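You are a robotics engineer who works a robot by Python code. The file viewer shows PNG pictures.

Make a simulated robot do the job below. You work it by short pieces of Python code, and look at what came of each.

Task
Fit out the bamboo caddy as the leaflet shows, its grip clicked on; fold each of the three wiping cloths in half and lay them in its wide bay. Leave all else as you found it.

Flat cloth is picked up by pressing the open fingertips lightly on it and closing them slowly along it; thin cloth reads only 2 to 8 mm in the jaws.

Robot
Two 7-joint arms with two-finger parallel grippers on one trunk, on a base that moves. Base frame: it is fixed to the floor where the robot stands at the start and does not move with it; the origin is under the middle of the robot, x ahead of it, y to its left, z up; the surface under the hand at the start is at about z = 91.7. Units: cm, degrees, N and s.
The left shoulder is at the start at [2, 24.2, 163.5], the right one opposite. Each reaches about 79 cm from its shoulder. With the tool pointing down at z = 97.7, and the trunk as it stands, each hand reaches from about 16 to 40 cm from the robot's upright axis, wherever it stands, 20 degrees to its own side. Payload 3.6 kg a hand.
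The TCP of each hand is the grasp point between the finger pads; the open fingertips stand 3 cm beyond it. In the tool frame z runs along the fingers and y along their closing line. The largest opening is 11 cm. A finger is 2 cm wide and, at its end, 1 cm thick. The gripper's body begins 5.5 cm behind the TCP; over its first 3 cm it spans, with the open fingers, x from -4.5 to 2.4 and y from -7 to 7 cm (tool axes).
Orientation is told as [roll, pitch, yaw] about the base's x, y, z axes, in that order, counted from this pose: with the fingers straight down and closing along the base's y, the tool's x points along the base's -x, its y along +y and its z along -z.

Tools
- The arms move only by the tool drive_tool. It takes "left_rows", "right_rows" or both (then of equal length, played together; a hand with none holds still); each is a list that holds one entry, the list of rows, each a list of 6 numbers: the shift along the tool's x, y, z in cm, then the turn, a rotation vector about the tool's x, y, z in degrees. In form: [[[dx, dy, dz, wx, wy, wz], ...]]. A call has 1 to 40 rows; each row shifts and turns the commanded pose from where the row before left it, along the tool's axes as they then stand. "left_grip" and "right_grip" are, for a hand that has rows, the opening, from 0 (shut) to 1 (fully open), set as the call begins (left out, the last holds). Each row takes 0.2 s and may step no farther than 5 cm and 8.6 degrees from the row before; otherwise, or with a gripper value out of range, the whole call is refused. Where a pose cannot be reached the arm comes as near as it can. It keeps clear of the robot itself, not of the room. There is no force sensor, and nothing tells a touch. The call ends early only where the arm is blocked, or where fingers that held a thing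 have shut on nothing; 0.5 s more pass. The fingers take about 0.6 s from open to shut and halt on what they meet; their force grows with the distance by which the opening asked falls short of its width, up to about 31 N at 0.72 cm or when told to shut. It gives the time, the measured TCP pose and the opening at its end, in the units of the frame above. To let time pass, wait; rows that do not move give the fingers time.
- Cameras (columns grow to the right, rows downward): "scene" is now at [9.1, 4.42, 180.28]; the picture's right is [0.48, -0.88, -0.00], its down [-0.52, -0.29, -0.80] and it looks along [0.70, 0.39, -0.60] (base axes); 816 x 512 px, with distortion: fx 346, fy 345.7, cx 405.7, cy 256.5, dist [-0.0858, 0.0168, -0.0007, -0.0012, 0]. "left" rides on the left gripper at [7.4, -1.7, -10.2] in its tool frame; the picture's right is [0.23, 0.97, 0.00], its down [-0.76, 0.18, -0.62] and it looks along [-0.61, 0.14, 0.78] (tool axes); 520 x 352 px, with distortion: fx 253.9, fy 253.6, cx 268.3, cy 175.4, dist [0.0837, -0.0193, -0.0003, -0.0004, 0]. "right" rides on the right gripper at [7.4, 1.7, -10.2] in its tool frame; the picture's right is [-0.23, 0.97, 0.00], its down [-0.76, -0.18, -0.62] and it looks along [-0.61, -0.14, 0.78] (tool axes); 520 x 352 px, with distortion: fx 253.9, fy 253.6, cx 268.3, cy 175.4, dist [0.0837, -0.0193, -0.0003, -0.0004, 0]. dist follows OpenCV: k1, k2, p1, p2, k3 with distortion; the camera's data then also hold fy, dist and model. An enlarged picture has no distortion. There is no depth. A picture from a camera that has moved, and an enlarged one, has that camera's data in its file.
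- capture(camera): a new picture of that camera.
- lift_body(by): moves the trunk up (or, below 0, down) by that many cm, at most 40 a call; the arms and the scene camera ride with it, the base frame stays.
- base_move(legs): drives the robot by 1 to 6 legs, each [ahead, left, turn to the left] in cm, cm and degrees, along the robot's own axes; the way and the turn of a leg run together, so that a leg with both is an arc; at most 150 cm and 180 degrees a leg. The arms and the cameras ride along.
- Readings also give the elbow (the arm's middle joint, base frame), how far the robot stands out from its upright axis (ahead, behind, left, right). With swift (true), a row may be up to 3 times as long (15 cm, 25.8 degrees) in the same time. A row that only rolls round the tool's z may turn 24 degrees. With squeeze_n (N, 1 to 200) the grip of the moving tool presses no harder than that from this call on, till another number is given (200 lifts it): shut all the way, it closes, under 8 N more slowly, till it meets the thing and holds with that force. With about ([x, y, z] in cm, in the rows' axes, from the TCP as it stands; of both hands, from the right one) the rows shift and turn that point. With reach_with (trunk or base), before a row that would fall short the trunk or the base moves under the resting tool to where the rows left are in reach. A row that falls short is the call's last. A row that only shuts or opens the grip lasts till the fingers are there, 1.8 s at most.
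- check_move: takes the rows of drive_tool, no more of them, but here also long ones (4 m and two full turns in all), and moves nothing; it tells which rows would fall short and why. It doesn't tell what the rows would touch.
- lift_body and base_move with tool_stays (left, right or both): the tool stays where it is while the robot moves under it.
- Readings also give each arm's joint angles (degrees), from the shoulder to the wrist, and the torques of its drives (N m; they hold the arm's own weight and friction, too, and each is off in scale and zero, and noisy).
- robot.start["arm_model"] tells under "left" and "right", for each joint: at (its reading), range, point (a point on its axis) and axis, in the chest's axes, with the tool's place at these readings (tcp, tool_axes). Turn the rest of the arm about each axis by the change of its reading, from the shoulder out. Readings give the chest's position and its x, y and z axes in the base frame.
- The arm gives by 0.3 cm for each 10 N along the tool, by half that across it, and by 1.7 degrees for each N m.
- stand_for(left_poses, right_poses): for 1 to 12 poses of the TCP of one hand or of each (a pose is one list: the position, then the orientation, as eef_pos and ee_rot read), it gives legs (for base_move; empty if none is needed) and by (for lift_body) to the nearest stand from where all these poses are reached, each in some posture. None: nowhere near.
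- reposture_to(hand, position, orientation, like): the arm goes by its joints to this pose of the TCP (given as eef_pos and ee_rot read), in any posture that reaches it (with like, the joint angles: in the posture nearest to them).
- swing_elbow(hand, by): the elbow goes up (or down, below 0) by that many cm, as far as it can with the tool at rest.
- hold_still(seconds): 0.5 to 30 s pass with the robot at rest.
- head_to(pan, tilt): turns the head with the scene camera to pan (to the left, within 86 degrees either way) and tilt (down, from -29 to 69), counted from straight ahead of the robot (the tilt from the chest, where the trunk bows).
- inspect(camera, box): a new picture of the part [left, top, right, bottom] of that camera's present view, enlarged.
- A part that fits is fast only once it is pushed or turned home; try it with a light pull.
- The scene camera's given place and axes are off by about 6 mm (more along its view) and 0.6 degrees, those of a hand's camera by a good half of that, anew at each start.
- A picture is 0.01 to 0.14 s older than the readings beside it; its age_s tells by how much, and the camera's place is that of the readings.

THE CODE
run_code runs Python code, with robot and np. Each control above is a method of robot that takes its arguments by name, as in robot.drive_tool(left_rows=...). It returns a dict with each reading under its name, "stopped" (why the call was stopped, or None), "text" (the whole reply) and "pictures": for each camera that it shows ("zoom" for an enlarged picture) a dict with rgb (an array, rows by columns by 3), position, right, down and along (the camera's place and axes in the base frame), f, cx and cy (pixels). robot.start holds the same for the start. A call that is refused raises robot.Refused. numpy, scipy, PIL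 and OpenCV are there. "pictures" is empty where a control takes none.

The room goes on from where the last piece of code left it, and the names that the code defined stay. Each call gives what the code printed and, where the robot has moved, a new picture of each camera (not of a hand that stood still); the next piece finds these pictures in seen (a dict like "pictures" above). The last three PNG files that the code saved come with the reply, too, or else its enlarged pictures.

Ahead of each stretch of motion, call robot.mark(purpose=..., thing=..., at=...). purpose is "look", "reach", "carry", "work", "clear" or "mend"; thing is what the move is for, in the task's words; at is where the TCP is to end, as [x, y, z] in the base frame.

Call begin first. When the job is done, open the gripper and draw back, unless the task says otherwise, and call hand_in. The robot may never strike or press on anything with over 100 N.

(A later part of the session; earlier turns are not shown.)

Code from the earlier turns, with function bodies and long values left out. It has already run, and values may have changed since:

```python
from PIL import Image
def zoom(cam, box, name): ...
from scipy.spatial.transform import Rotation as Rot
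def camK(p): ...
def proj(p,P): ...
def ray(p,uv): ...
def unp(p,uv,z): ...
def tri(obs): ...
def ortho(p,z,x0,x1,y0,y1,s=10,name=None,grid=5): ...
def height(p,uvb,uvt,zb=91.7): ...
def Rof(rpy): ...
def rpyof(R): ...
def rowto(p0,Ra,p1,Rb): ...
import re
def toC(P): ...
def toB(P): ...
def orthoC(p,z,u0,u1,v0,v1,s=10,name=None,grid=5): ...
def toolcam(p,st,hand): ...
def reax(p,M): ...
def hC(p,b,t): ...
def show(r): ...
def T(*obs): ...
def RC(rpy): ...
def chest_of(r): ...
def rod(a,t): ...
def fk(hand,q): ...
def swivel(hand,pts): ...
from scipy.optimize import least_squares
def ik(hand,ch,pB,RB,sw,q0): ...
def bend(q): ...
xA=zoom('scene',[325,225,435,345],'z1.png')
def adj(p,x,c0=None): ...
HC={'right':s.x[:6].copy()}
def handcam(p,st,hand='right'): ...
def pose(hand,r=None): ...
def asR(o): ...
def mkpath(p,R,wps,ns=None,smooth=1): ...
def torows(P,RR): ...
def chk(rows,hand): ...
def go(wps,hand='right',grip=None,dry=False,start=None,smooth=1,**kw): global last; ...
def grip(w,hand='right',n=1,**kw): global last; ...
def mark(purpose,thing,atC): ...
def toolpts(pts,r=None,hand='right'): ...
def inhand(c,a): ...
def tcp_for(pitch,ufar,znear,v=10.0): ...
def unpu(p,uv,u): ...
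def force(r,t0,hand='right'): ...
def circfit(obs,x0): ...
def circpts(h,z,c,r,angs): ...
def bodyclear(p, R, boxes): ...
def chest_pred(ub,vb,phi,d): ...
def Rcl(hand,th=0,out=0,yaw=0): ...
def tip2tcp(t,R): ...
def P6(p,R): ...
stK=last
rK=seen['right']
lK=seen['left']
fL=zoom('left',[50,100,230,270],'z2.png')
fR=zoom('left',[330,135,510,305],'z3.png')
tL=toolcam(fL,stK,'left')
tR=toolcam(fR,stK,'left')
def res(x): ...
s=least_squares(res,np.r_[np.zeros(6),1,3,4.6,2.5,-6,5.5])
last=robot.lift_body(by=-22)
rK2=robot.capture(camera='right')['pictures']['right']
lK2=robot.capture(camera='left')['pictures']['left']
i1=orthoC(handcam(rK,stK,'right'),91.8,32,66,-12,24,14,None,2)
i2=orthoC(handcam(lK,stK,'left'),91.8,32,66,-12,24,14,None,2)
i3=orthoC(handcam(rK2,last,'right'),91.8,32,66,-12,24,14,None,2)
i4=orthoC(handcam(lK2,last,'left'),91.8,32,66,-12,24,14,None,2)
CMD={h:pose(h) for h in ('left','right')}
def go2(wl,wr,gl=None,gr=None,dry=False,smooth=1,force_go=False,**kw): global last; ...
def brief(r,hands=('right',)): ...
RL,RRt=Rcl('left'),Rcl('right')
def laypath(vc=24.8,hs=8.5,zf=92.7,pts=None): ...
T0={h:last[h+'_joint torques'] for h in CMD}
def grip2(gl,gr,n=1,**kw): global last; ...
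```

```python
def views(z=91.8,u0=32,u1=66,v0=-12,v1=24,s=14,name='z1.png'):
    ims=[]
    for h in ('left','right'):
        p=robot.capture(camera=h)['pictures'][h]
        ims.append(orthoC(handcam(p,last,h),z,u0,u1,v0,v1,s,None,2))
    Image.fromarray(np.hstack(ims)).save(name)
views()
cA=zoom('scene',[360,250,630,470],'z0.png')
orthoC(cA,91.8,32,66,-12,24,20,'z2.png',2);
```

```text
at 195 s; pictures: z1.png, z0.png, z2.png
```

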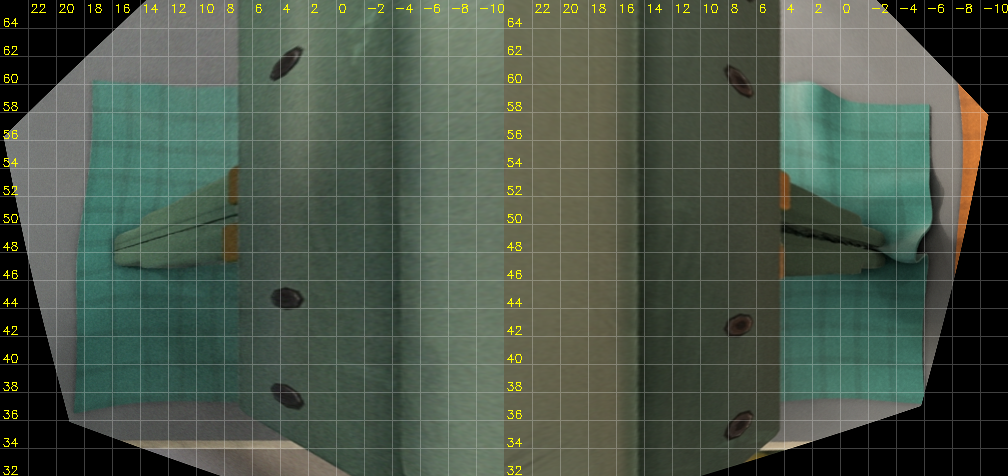

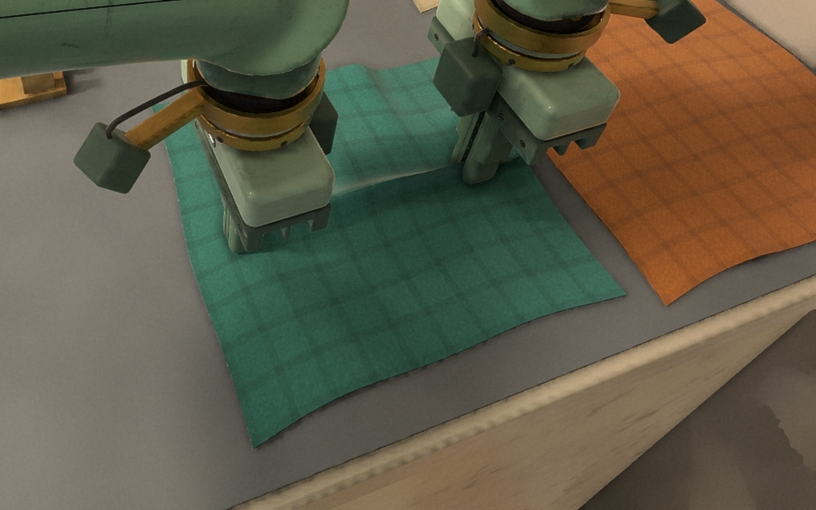

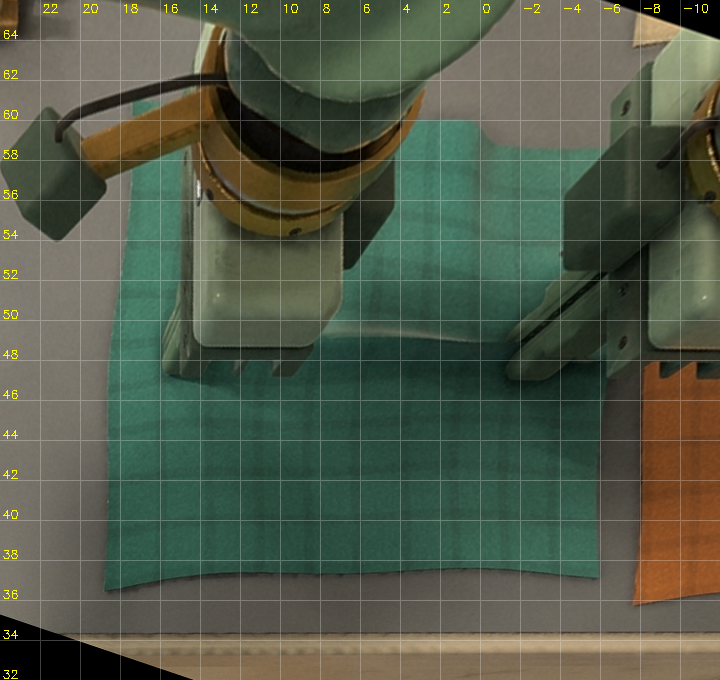

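```python
mark('mend','fold the teal wiping cloth',[48.5,14.5,94.7])
go2([([48.3,14.8,95.7],None,1.0)],None)
go2([([48.5,14.4,96.0],None,.2),([48.5,14.4,95.3],None,.5),([48.5,14.4,94.69],None,.35)],None,gl=6.5,squeeze_n=200)
print(force(last,T0['left'],'left'))
a=zoom('left',[130,60,410,230],'z2.png')
grip(0,hand='left',squeeze_n=7.5)
a=zoom('left',[130,60,410,230],'z3.png')
views()
```

```text
t=195.7 stopped=None chestz=119.3
 left C=[48.26 14.86 95.69] rpy=[  0.1  -0.3 -90.1] w=0.00 q=[  97  -11  -97   78  121 -100   31] el=[ 46  44 118] tq=[14.22  0.88  8.04  0.21]
  lag left [-0.04  0.06 -0.01]
t=197.4 stopped=None chestz=119.3
 left C=[48.48 14.44 94.76] rpy=[ -0.1  -0.2 -90. ] w=6.45 q=[  96  -12  -97   76  120 -100   30] el=[ 45  43 117] tq=[12.7  -0.2   6.98 -0.09]
  lag left [-0.02  0.04  0.07]
(array([ 1.56, -4.24, -6.41]), -4.374909426333431)
t=202.4 stopped=None chestz=119.3
 left C=[48.58 14.41 94.75] rpy=[  0.4  -0.2 -90.2] w=0.22 q=[ 96 -12 -97  76 119 -99  30] el=[ 45  43 117] tq=[12.47  0.01  7.17  1.02]
at 202 s; pictures: scene, left, z2.png, z3.png, z1.png
```

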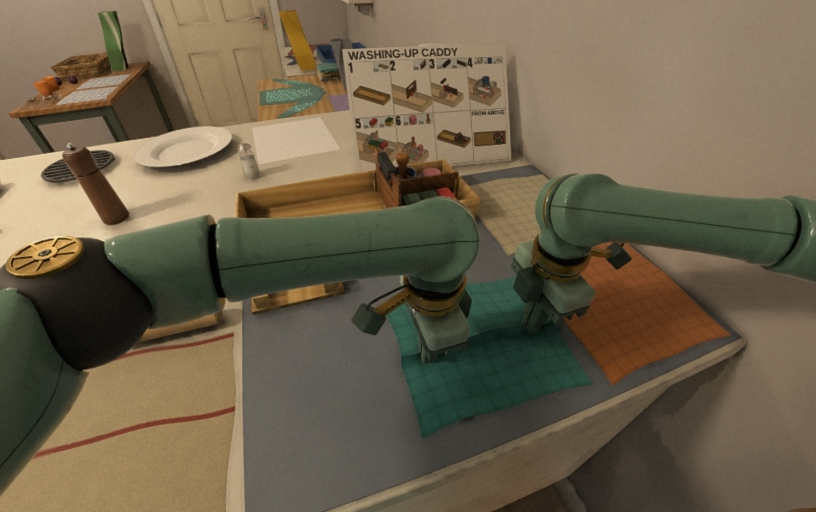

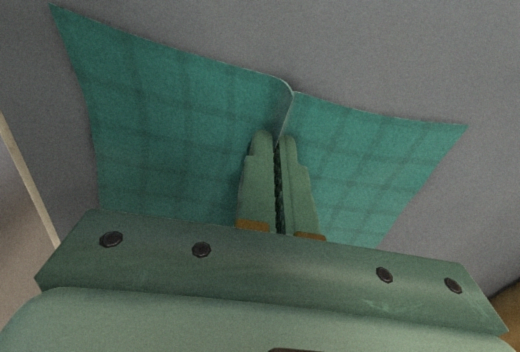

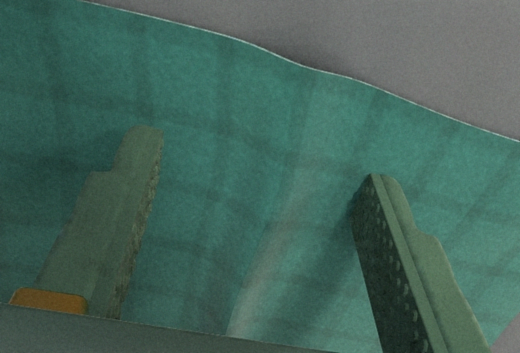

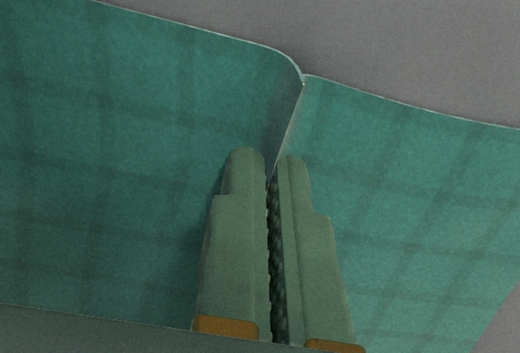

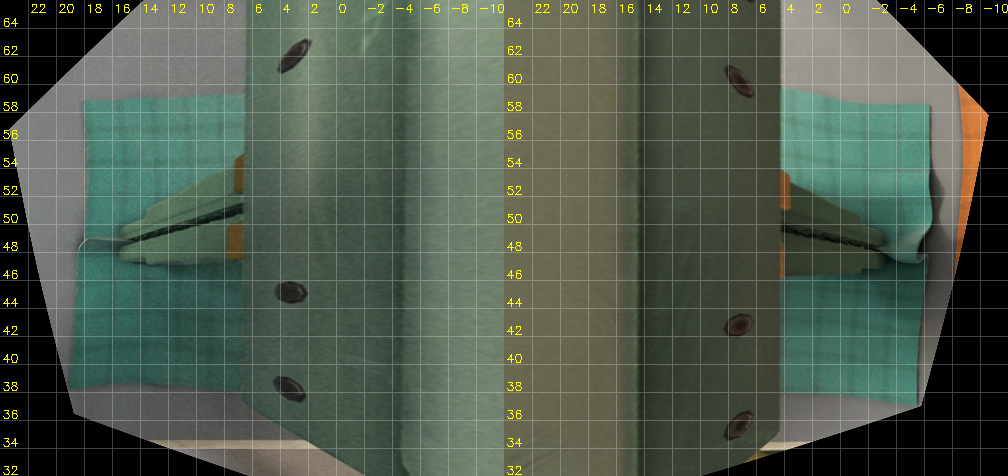

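```python
mark('work','fold the teal wiping cloth',[51,17,111])
go2([([48.5,14.4,95.3],None,.3),([48.5,14.4,102],None,1.7),([51,19.5,111],Rcl('left',5,3),2.2)],[([48.25,-2.2,95.5],None,.3),([48.25,-2.2,102.2],None,1.7),([51,2.9,111],Rcl('right',5,-2),2.2)],gl=0,gr=0,squeeze_n=22)
a=zoom('scene',[300,170,620,440],'z1.png')
```

```text
t=205.4 stopped=None chestz=119.3
 left C=[ 50.92  19.45 110.92] rpy=[  4.8  -3.1 -90.1] w=0.22 q=[ 114   -1  -88   86  136 -109   33] el=[ 46  49 128] tq=[14.56  2.62  7.97 -1.37]
 right C=[ 50.98   2.78 110.87] rpy=[-4.9  2.1 89.8] w=0.22 q=[ 113   57  -87  118  142 -123   14] el=[ 34 -20 124] tq=[10.76 -0.89  6.4  -1.14]
  lag left [-0.08 -0.05 -0.08]
  lag right [-0.02 -0.12 -0.13]
at 206 s; pictures: scene, right, left, z1.png
```

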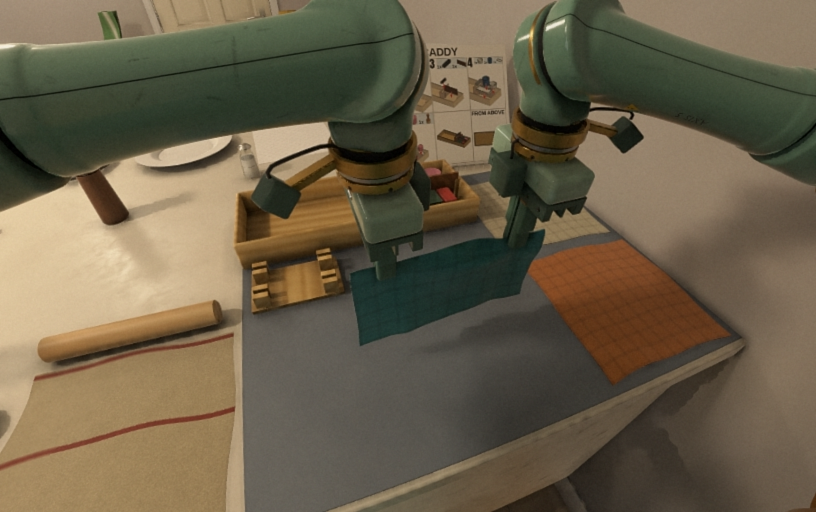

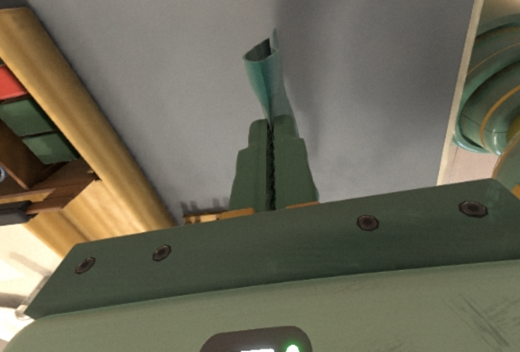

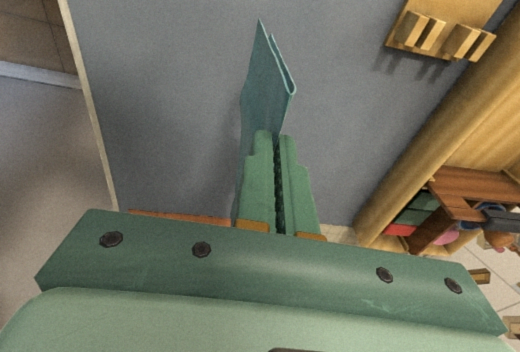

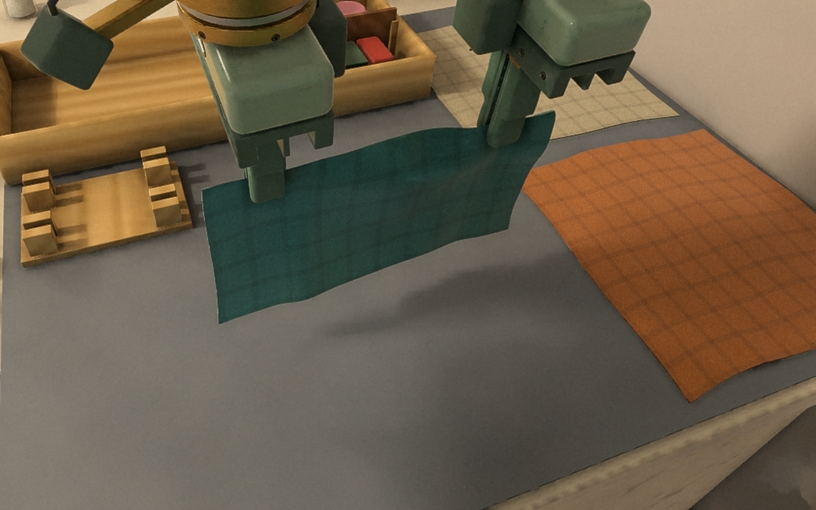

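```python
print(unpu(a,[(219,323),(508,230),(203,189),(554,112)],51.8))
VC,HS=24.8,8.35
def laypath(pts,vc=None,hs=None,du=0):
    vc=vc or VC;hs=hs or HS;wl=[];wr=[]
    for (u,z,th,sp) in pts:
        for h,sg,lst in (('left',1,wl),('right',-1,wr)):
            R=Rcl(h,th,8 if h=='left' else -5);lst.append((tip2tcp([u+(du if h=='left' else 0),vc+sg*hs,z],R),R,sp))
    return wl,wr
wl,wr=laypath([(66,110.5,22,2.8),(82,110.5,45,2.6),(88.5,109,52,1.8),(89,105,52,1.4),(88.5,102,48,1),(85,98,38,1),(80.6,94.3,25,1)])
go2(wl,wr,dry=True)
mark('carry','teal wiping cloth into the wide bay',[86.5,33,107])
go2(wl[:4],wr[:4])
a=zoom('scene',[200,100,460,280],'z1.png')
```

```text
[[ 51.8   23.32  94.01]
 [ 51.8   -1.74  95.62]
 [ 51.8   23.01 108.31]
 [ 51.8   -2.34 107.99]]
CHECK 35 every row is in reach
t=211.9 stopped=None chestz=119.3
 left C=[ 86.55  33.6  106.87] rpy=[ 52.5  -4.9 -96.2] w=0.22 q=[ 94   3 -78  40  64 -56 -31] el=[ 47  51 117] tq=[20.28  1.32  6.08  1.81]
 right C=[ 86.65  16.64 106.61] rpy=[-52.1   3.1  86.1] w=0.22 q=[ 94   6 -82  42  60 -65 -23] el=[ 46   4 117] tq=[19.15  0.84  4.07  0.61]
  lag left [-0.11  0.03  0.04]
  lag right [ 0.   -0.07 -0.23]
at 212 s; pictures: scene, right, left, z1.png
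```

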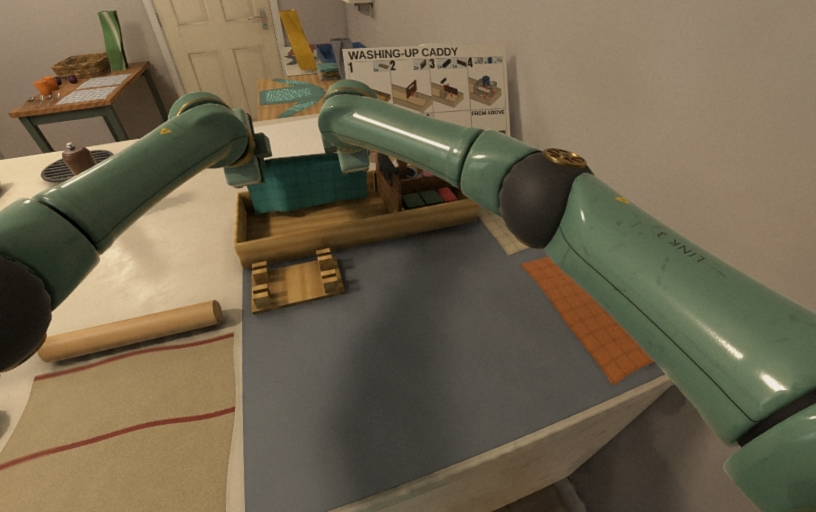

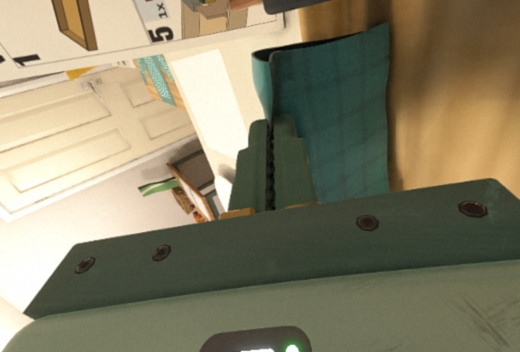

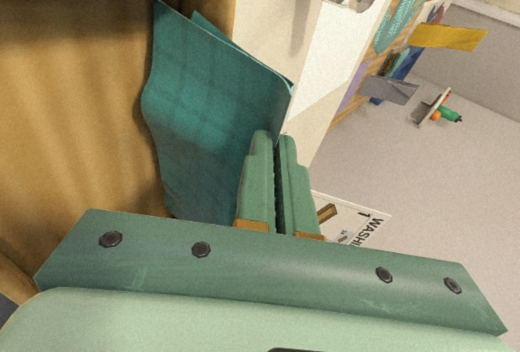

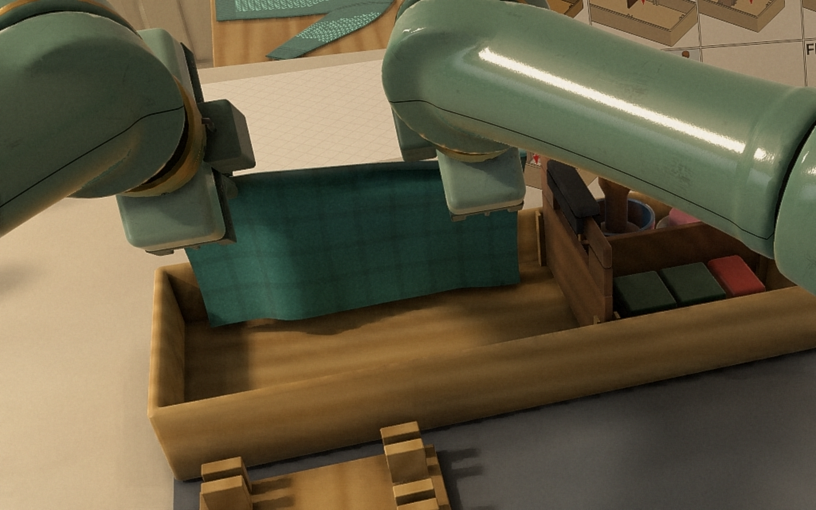

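```python
hR=handcam(seen['right'],last,'right');hL=handcam(seen['left'],last,'left')
print('right bottom',T((a,(519,283)),(hR,(389,22))))
print('left bottom',T((a,(210,326)),(hL,(154,0))))
print('bulge',T((a,(283,321)),(hL,(141,97))))
print('corner check', T((a,(165,266)),(xA,(347,31))))
```

```text
right bottom (array([89.24, 13.26, 93.56]), [0.22, 0.22])
left bottom (array([89.19, 36.88, 94.32]), [0.21, 0.21])
bulge (array([86.9 , 31.49, 95.12]), [0.15, 0.15])
corner check (array([93.37, 38.58, 97.59]), [0.42, 0.42])
at 212 s; pictures: none, as the robot has not moved
```

```python
wl,wr=laypath([(90.8,104.6,57,1.0),(90.6,103.0,55,.8),(87.3,101.6,48,1.0),(83.8,98,37,1.1),(80.6,94.3,25,1.1)])
mark('carry','teal wiping cloth into the wide bay',[79.3,33.5,97])
go2(wl,wr)
a=zoom('scene',[200,120,460,300],'z1.png')
views(93.0,72,96,6,44,13,'z2.png')
```

```text
t=216.2 stopped=None chestz=119.4
 left C=[79.26 33.56 96.97] rpy=[ 25.5  -7.5 -93.5] w=0.22 q=[ 88   3 -75  42  86 -78 -30] el=[ 47  52 114] tq=[19.9  -0.02  5.82  2.19]
 right C=[79.28 16.64 96.81] rpy=[-24.9   4.6  87.9] w=0.22 q=[ 89   6 -78  42  82 -87 -26] el=[ 46   4 115] tq=[18.66 -0.07  3.85  1.21]
  lag left [-0.08 -0.   -0.02]
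  lag right [-0.06 -0.08 -0.2 ]
at 216 s; pictures: scene, right, left, z1.png, z2.png
```

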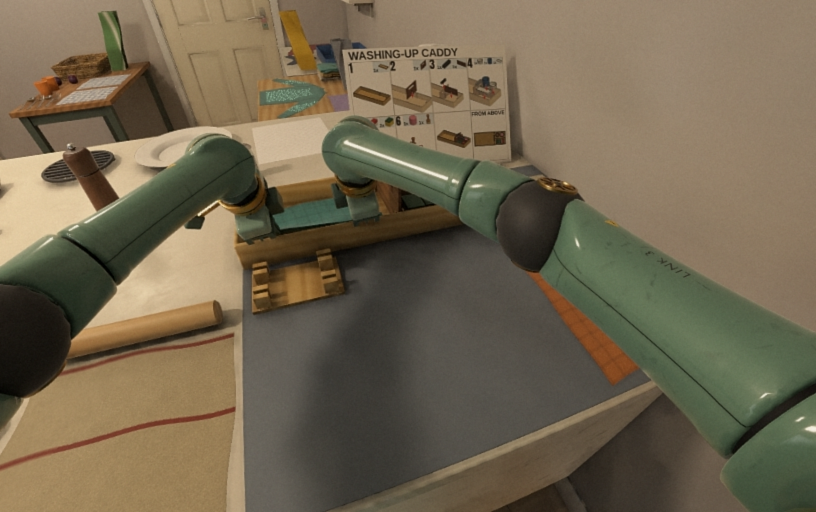

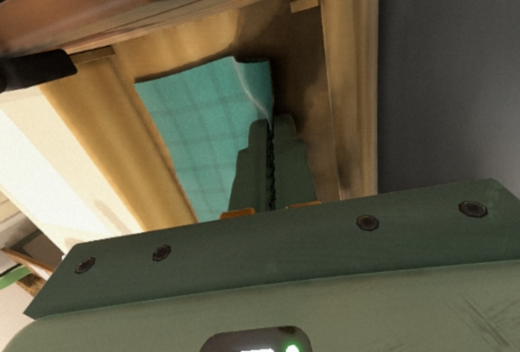

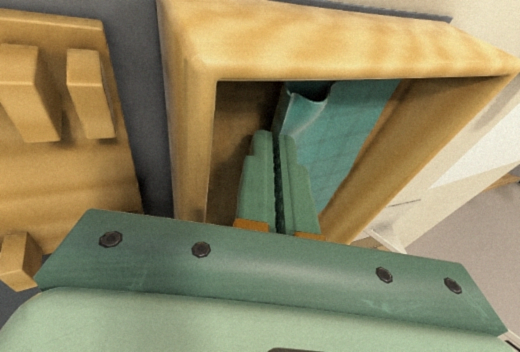

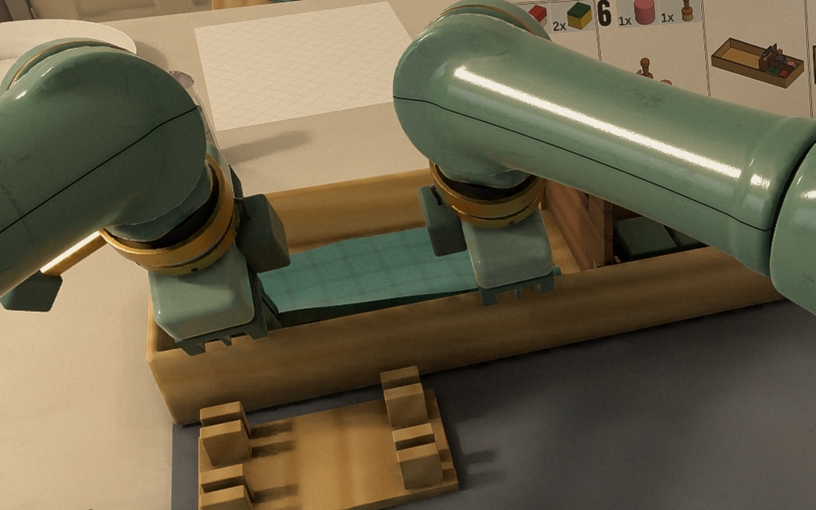

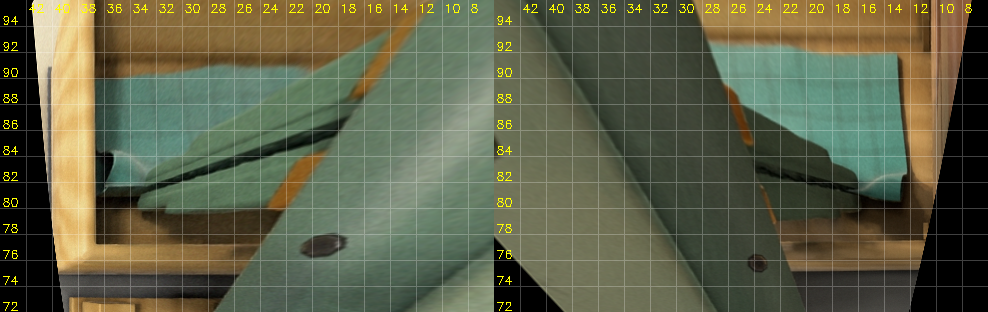

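```python
wl,wr=laypath([(79.5,94.0,19,.6)])
go2(wl,wr)
mark('clear','teal wiping cloth',[75,33,106])
grip2(1.3,1.3,squeeze_n=200)
wl,wr=laypath([(79.3,96,19,1.0),(78.5,102.5,19,2.2)])
go2(wl,wr)
a=zoom('scene',[200,120,460,300],'z1.png')
views(93.0,72,96,6,44,13,'z2.png')
```

```text
t=217.4 stopped=None chestz=119.4
 left C=[78.46 33.52 96.88] rpy=[ 19.4  -7.8 -92.5] w=0.22 q=[ 89   0 -73  34  91 -84 -33] el=[ 47  50 115] tq=[19.35  0.79  4.96  2.41]
 right C=[78.45 16.62 96.66] rpy=[-19.    5.1  88.5] w=0.22 q=[ 90   2 -76  35  87 -92 -29] el=[ 46   6 115] tq=[18.79  0.93  3.22  1.4 ]
  lag left [-0.07 -0.05  0.07]
  lag right [-0.08 -0.09 -0.17]
t=218.6 stopped=None chestz=119.4
 left C=[78.48 33.53 96.83] rpy=[ 19.3  -7.8 -92.5] w=1.33 q=[ 89   0 -73  34  91 -84 -33] el=[ 47  50 115] tq=[19.72 -0.63  5.27  2.67]
 right C=[78.59 16.5  96.73] rpy=[-18.9   5.1  88.5] w=1.24 q=[ 90   2 -76  34  87 -92 -30] el=[ 46   6 115] tq=[17.01 -0.22  2.81  1.08]
t=220.4 stopped=None chestz=119.4
 left C=[ 77.33  33.49 105.29] rpy=[ 19.4  -7.8 -92.6] w=1.33 q=[ 95   3 -70  43  97 -97 -24] el=[ 47  52 118] tq=[19.81 -0.31  6.05  2.18]
 right C=[ 77.53  16.52 105.13] rpy=[-19.    5.1  88.5] w=1.33 q=[  97    6  -75   43   96 -105  -22] el=[ 46   4 119] tq=[18.99 -0.34  4.31  0.86]
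  lag left [-0.2  -0.08 -0.02]
  lag right [ 0.   -0.19 -0.2 ]
at 220 s; pictures: scene, right, left, z1.png, z2.png
```

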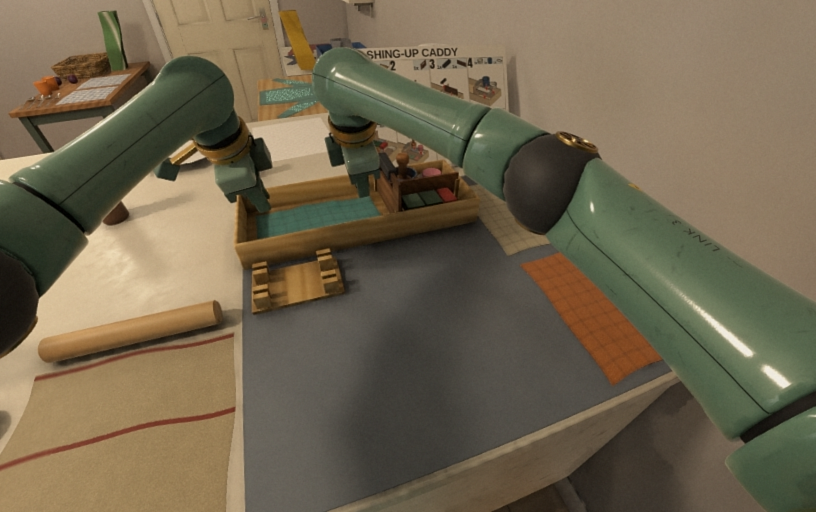

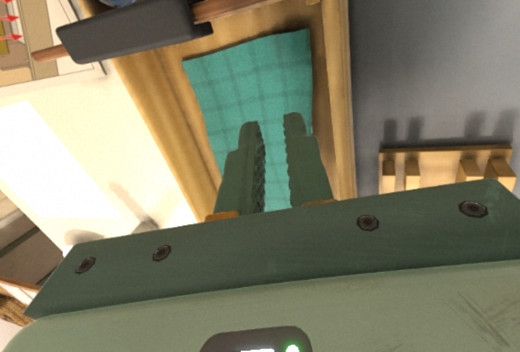

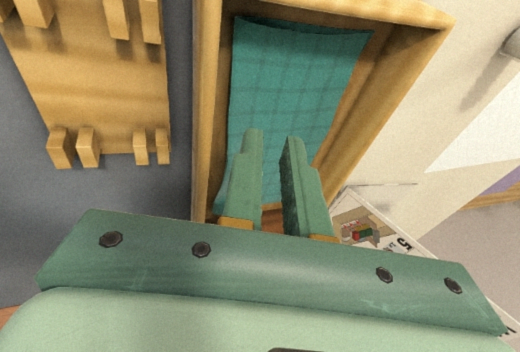

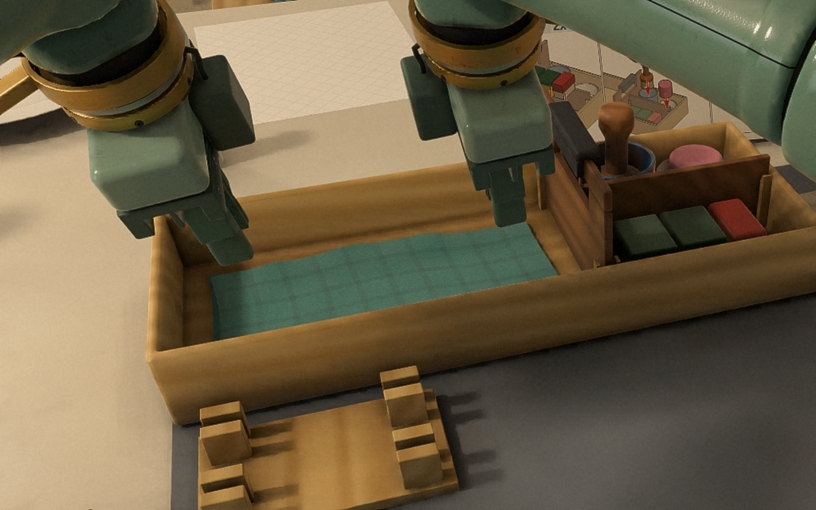

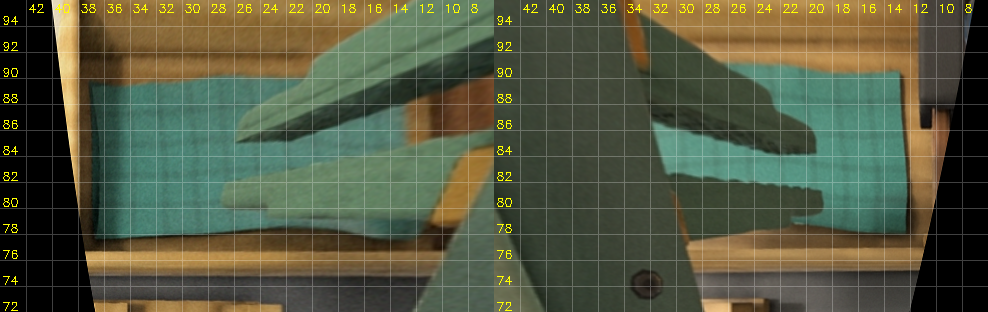

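```python
mark('reach','orange wiping cloth',[48.3,-10.5,94.9])
go2([([68,35,106],Rcl('left',12,4),3.2),([55,36,104],RL,3.2),([51,36,102],RL,2.2),([50,36,101],RL,.8)],
    [([68,11,106],Rcl('right',12,-2),3.2),([51,-7,101],RRt,3.4),([48.3,-10.5,96.4],RRt,2.2),([48.3,-10.5,95.5],RRt,.8)],gl=7,gr=11)
T0['right']=last['right_joint torques']
go2(None,[([48.3,-10.5,94.85],None,.35)])
print(force(last,T0['right']))
a=zoom('scene',[440,180,780,400],'z1.png')
```

```text
t=225.1 stopped=None chestz=119.5
 left C=[ 49.87  35.98 100.93] rpy=[  0.3  -0.1 -89.8] w=7.01 q=[  98   28  -88  113  126 -112   33] el=[ 45  65 119] tq=[13.67  0.35  8.3   0.31]
 right C=[ 48.18 -10.7   95.52] rpy=[ 0.1 -0.1 89.9] w=11.00 q=[  76   78  -75  116  117 -105  -20] el=[ 23 -25 117] tq=[8.5  4.15 6.25 0.36]
  lag left [-0.13 -0.02 -0.07]
  lag right [-0.12 -0.2   0.02]
t=225.7 stopped=None chestz=119.5
 right C=[ 48.2  -10.68  94.97] rpy=[ 0.1 -0.1 89.9] w=10.97 q=[  76   78  -75  116  116 -104  -21] el=[ 23 -25 116] tq=[7.37 4.14 5.83 0.7 ]
  lag right [-0.1  -0.18  0.12]
(array([-1.18,  0.42, -1.61]), -2.4091349424248794)
at 226 s; pictures: scene, right, left, z1.png
```

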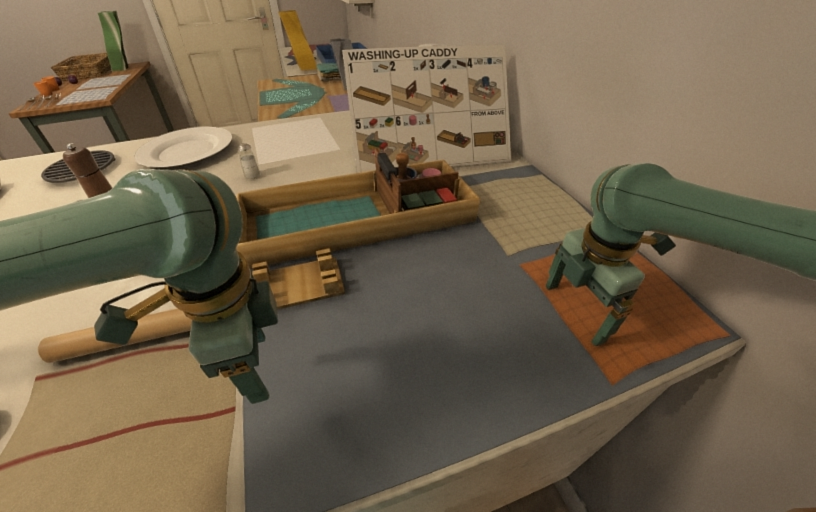

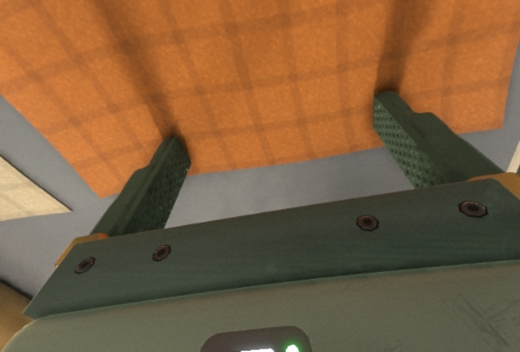

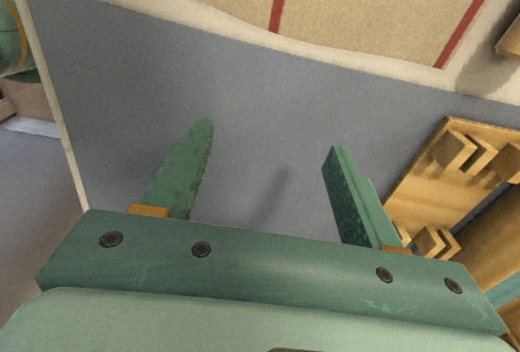

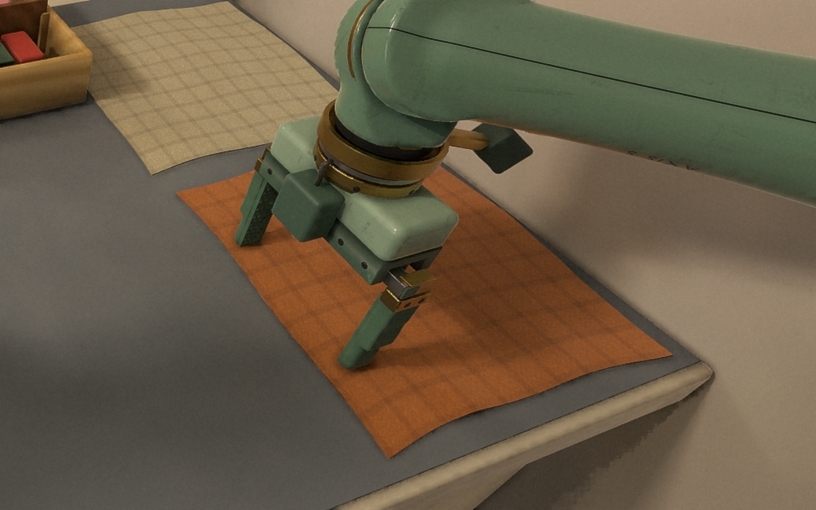

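```python
mark('carry','orange wiping cloth away from the wall',[48.3,17.8,94.8])
go2(None,[([48.3,-10.2,94.78],None,.35),([48.3,-5.5,94.78],None,1.0)])
print(force(last,T0['right']))
a=zoom('scene',[440,180,780,400],'z1.png')
```

```text
t=227.3 stopped=None chestz=119.5
 right C=[48.18 -5.92 94.97] rpy=[ 0.   0.3 89.8] w=11.00 q=[  77   73  -76  120  115 -107  -10] el=[ 26 -25 116] tq=[7.34 2.4  5.05 1.69]
  lag right [-0.12 -0.42  0.19]
(array([-1.32,  4.49, -2.94]), -3.77156203404245)
at 227 s; pictures: scene, right, z1.png
```

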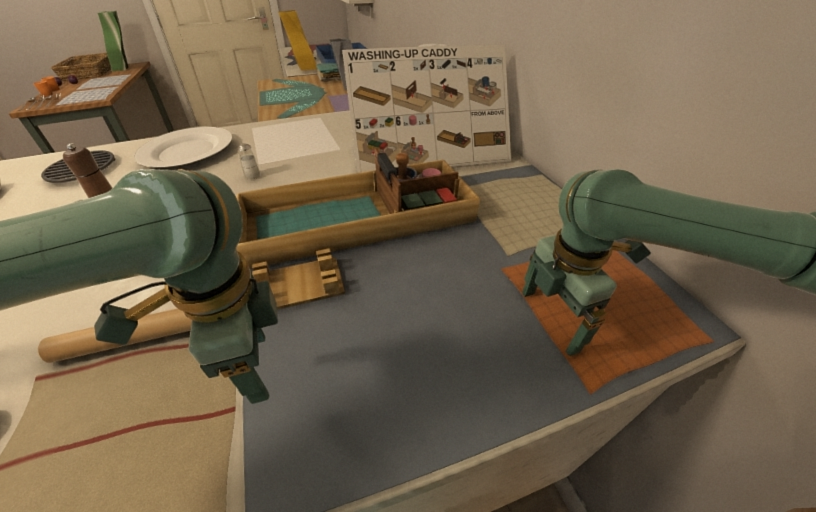

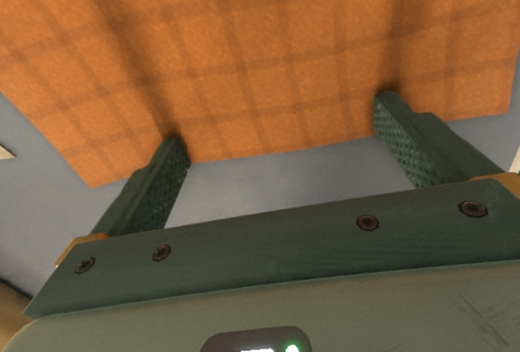

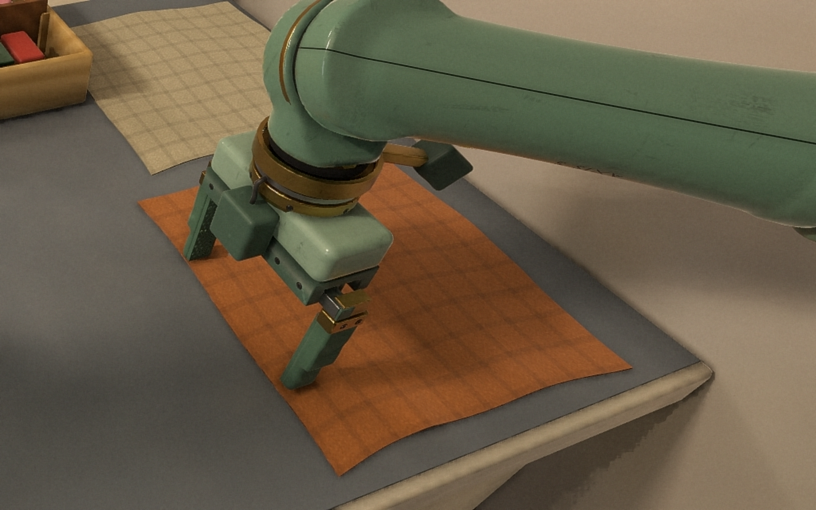

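```python
p_=robot.capture(camera='right')['pictures']['right'];h=handcam(p_,last,'right')
print(toC(unp(h,[(92,187),(190,164),(380,147),(508,113)],91.8)),pose('right')[0])
cA=zoom('scene',[440,180,780,420],'z0.png')
orthoC(cA,91.8,32,66,-36,6,20,'z2.png',2);
```

```text
[[61.03 -4.44 91.8 ]
 [53.95 -4.77 91.8 ]
 [42.16 -3.3  91.8 ]
 [35.79 -3.93 91.8 ]] [48.18 -5.92 94.97]
at 227 s; pictures: z0.png, z2.png
```

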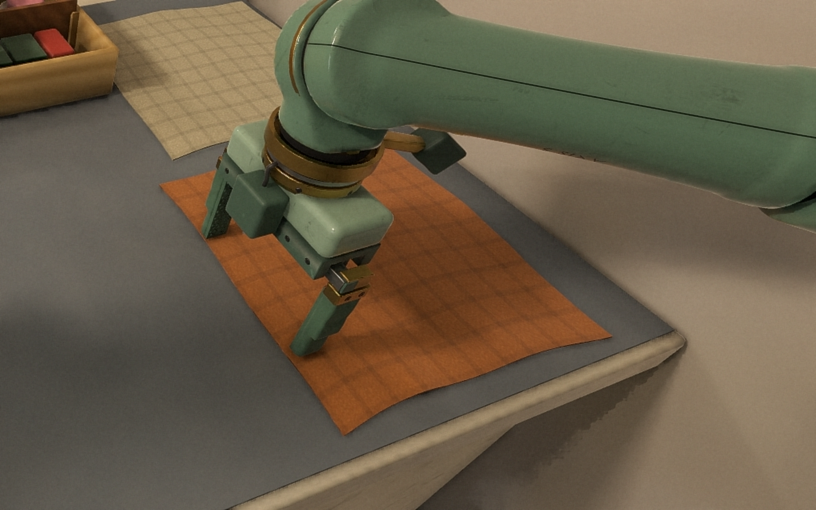

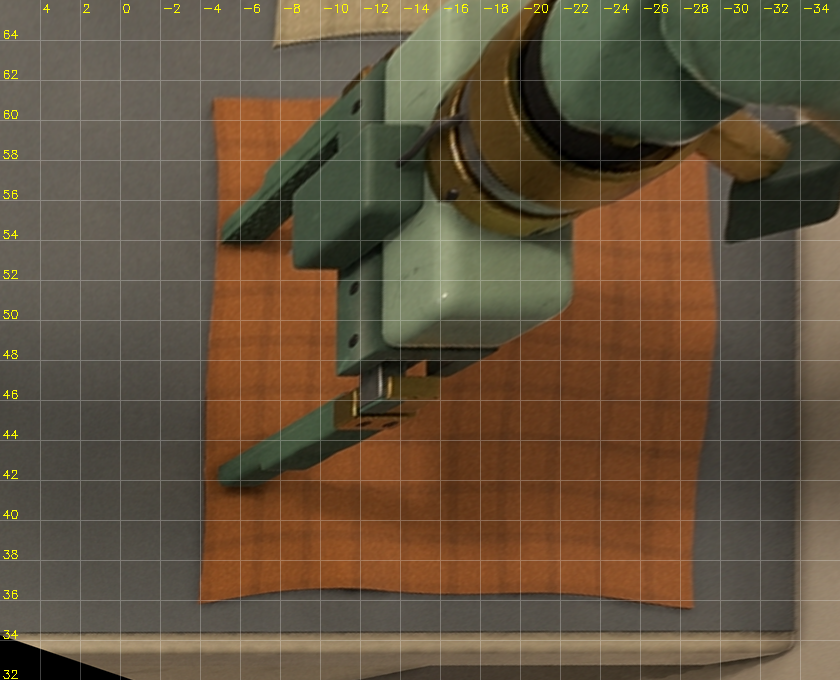

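```python
mark('mend','orange wiping cloth away from the wall',[48.3,-11.2,94.75])
go2(None,[([48.3,-5.9,96.2],None,1.0),([48.3,-11,96.2],None,2.6),([48.3,-11.2,95.3],None,.9),([48.3,-11.2,94.72],None,.3)])
print(force(last,T0['right']))
mark('carry','orange wiping cloth away from the wall',[48.4,15,94.75])
go2(None,[([48.4,2,94.72],None,1.2)])
print(force(last,T0['right']))
cA=zoom('scene',[400,180,740,420],'z0.png')
orthoC(cA,91.8,32,66,-26,16,20,'z2.png',2);
```

```text
t=229.1 stopped=None chestz=119.5
 right C=[ 48.19 -11.41  94.93] rpy=[-0.1 -0.1 89.9] w=10.97 q=[  74   79  -74  115  115 -103  -23] el=[ 23 -25 116] tq=[5.85 4.49 4.78 0.71]
  lag right [-0.11 -0.21  0.21]
(array([-3.11, -0.1 , -4.24]), -6.27169335432099)
t=232.0 stopped=None chestz=119.4
 right C=[48.34  1.57 94.95] rpy=[-0.1  0.3 89.8] w=11.00 q=[  80   62  -80  123  116 -110    6] el=[ 31 -22 114] tq=[ 7.74 -0.01  4.48  1.81]
  lag right [-0.06 -0.43  0.23]
(array([ 1.29,  9.55, -5.65]), -3.709649819478422)
at 232 s; pictures: scene, right, z0.png, z2.png
```

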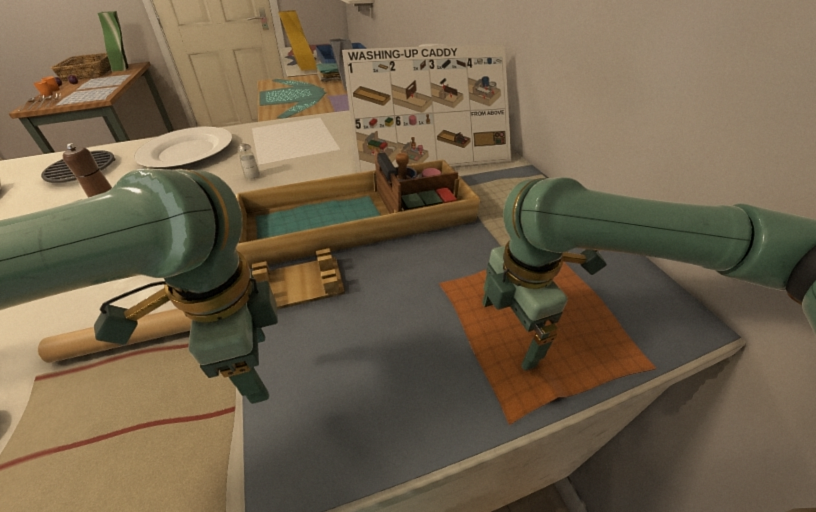

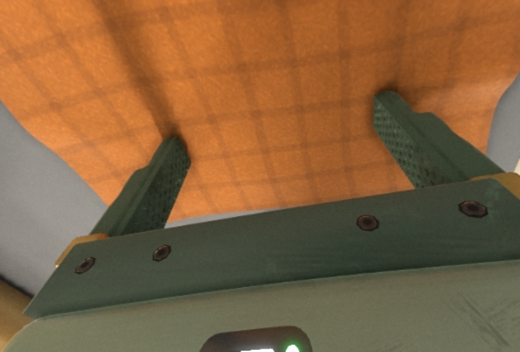

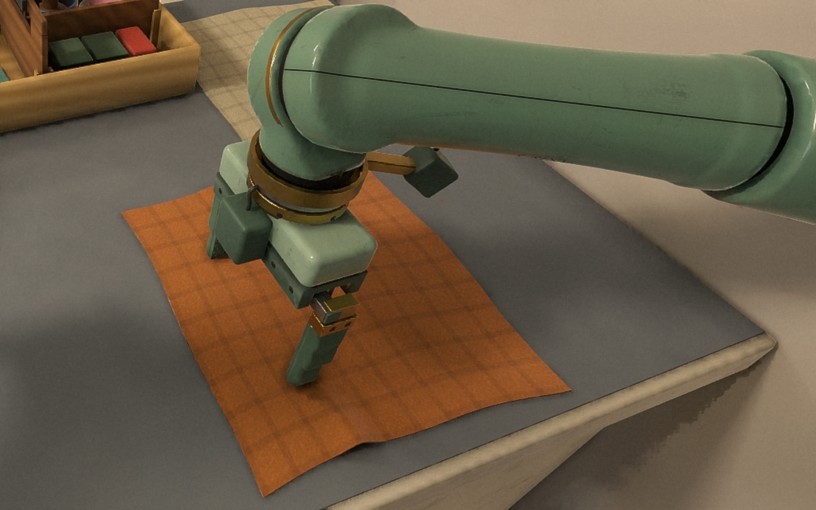

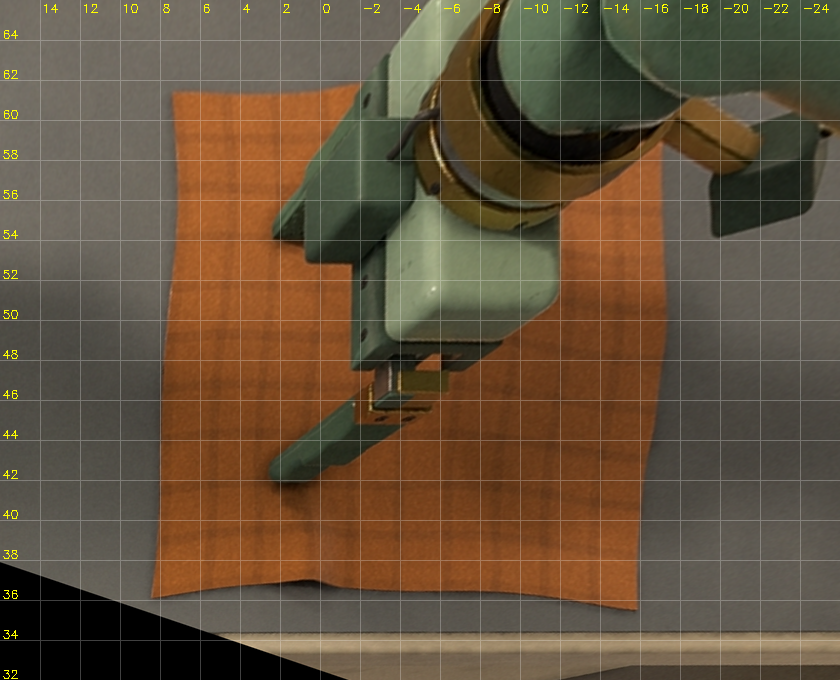

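```python
go2(None,[([48.5,13.5,94.72],None,1.3)])
mark('reach','orange wiping cloth',[48.4,15,98])
go2([([50,35,101],RL,1.0),([49,24,100],RL,3),([48.5,15,98.5],RL,2.6)],[([48.5,13.5,96.2],None,1.0),([48.5,4,98.5],None,3),([48.5,-2,98.5],None,2.6)],gl=7,gr=7)
views()
cA=zoom('scene',[340,220,660,480],'z0.png')
orthoC(cA,91.8,32,66,-12,24,20,'z2.png',2);
```

```text
t=234.2 stopped=None chestz=119.4
 right C=[48.41 13.17 94.96] rpy=[ 0.   0.3 89.8] w=11.00 q=[  85   42  -85  121  116 -112   25] el=[ 40 -14 114] tq=[10.37 -1.48  4.98  1.07]
  lag right [-0.09 -0.33  0.24]
t=236.8 stopped=None chestz=119.3
 left C=[48.41 15.05 98.41] rpy=[  0.2   0.  -89.8] w=7.01 q=[  95  -11  -90   79  122 -110   36] el=[ 46  44 117] tq=[13.85  0.22  8.49  1.21]
 right C=[48.48 -2.12 98.47] rpy=[ 0.   0.2 89.9] w=7.01 q=[  86   68  -79  123  123 -113    0] el=[ 29 -23 117] tq=[10.11  1.74  5.79  0.6 ]
  lag left [-0.09  0.05 -0.09]
  lag right [-0.02 -0.12 -0.03]
at 237 s; pictures: scene, right, left, z1.png, z0.png, z2.png
```

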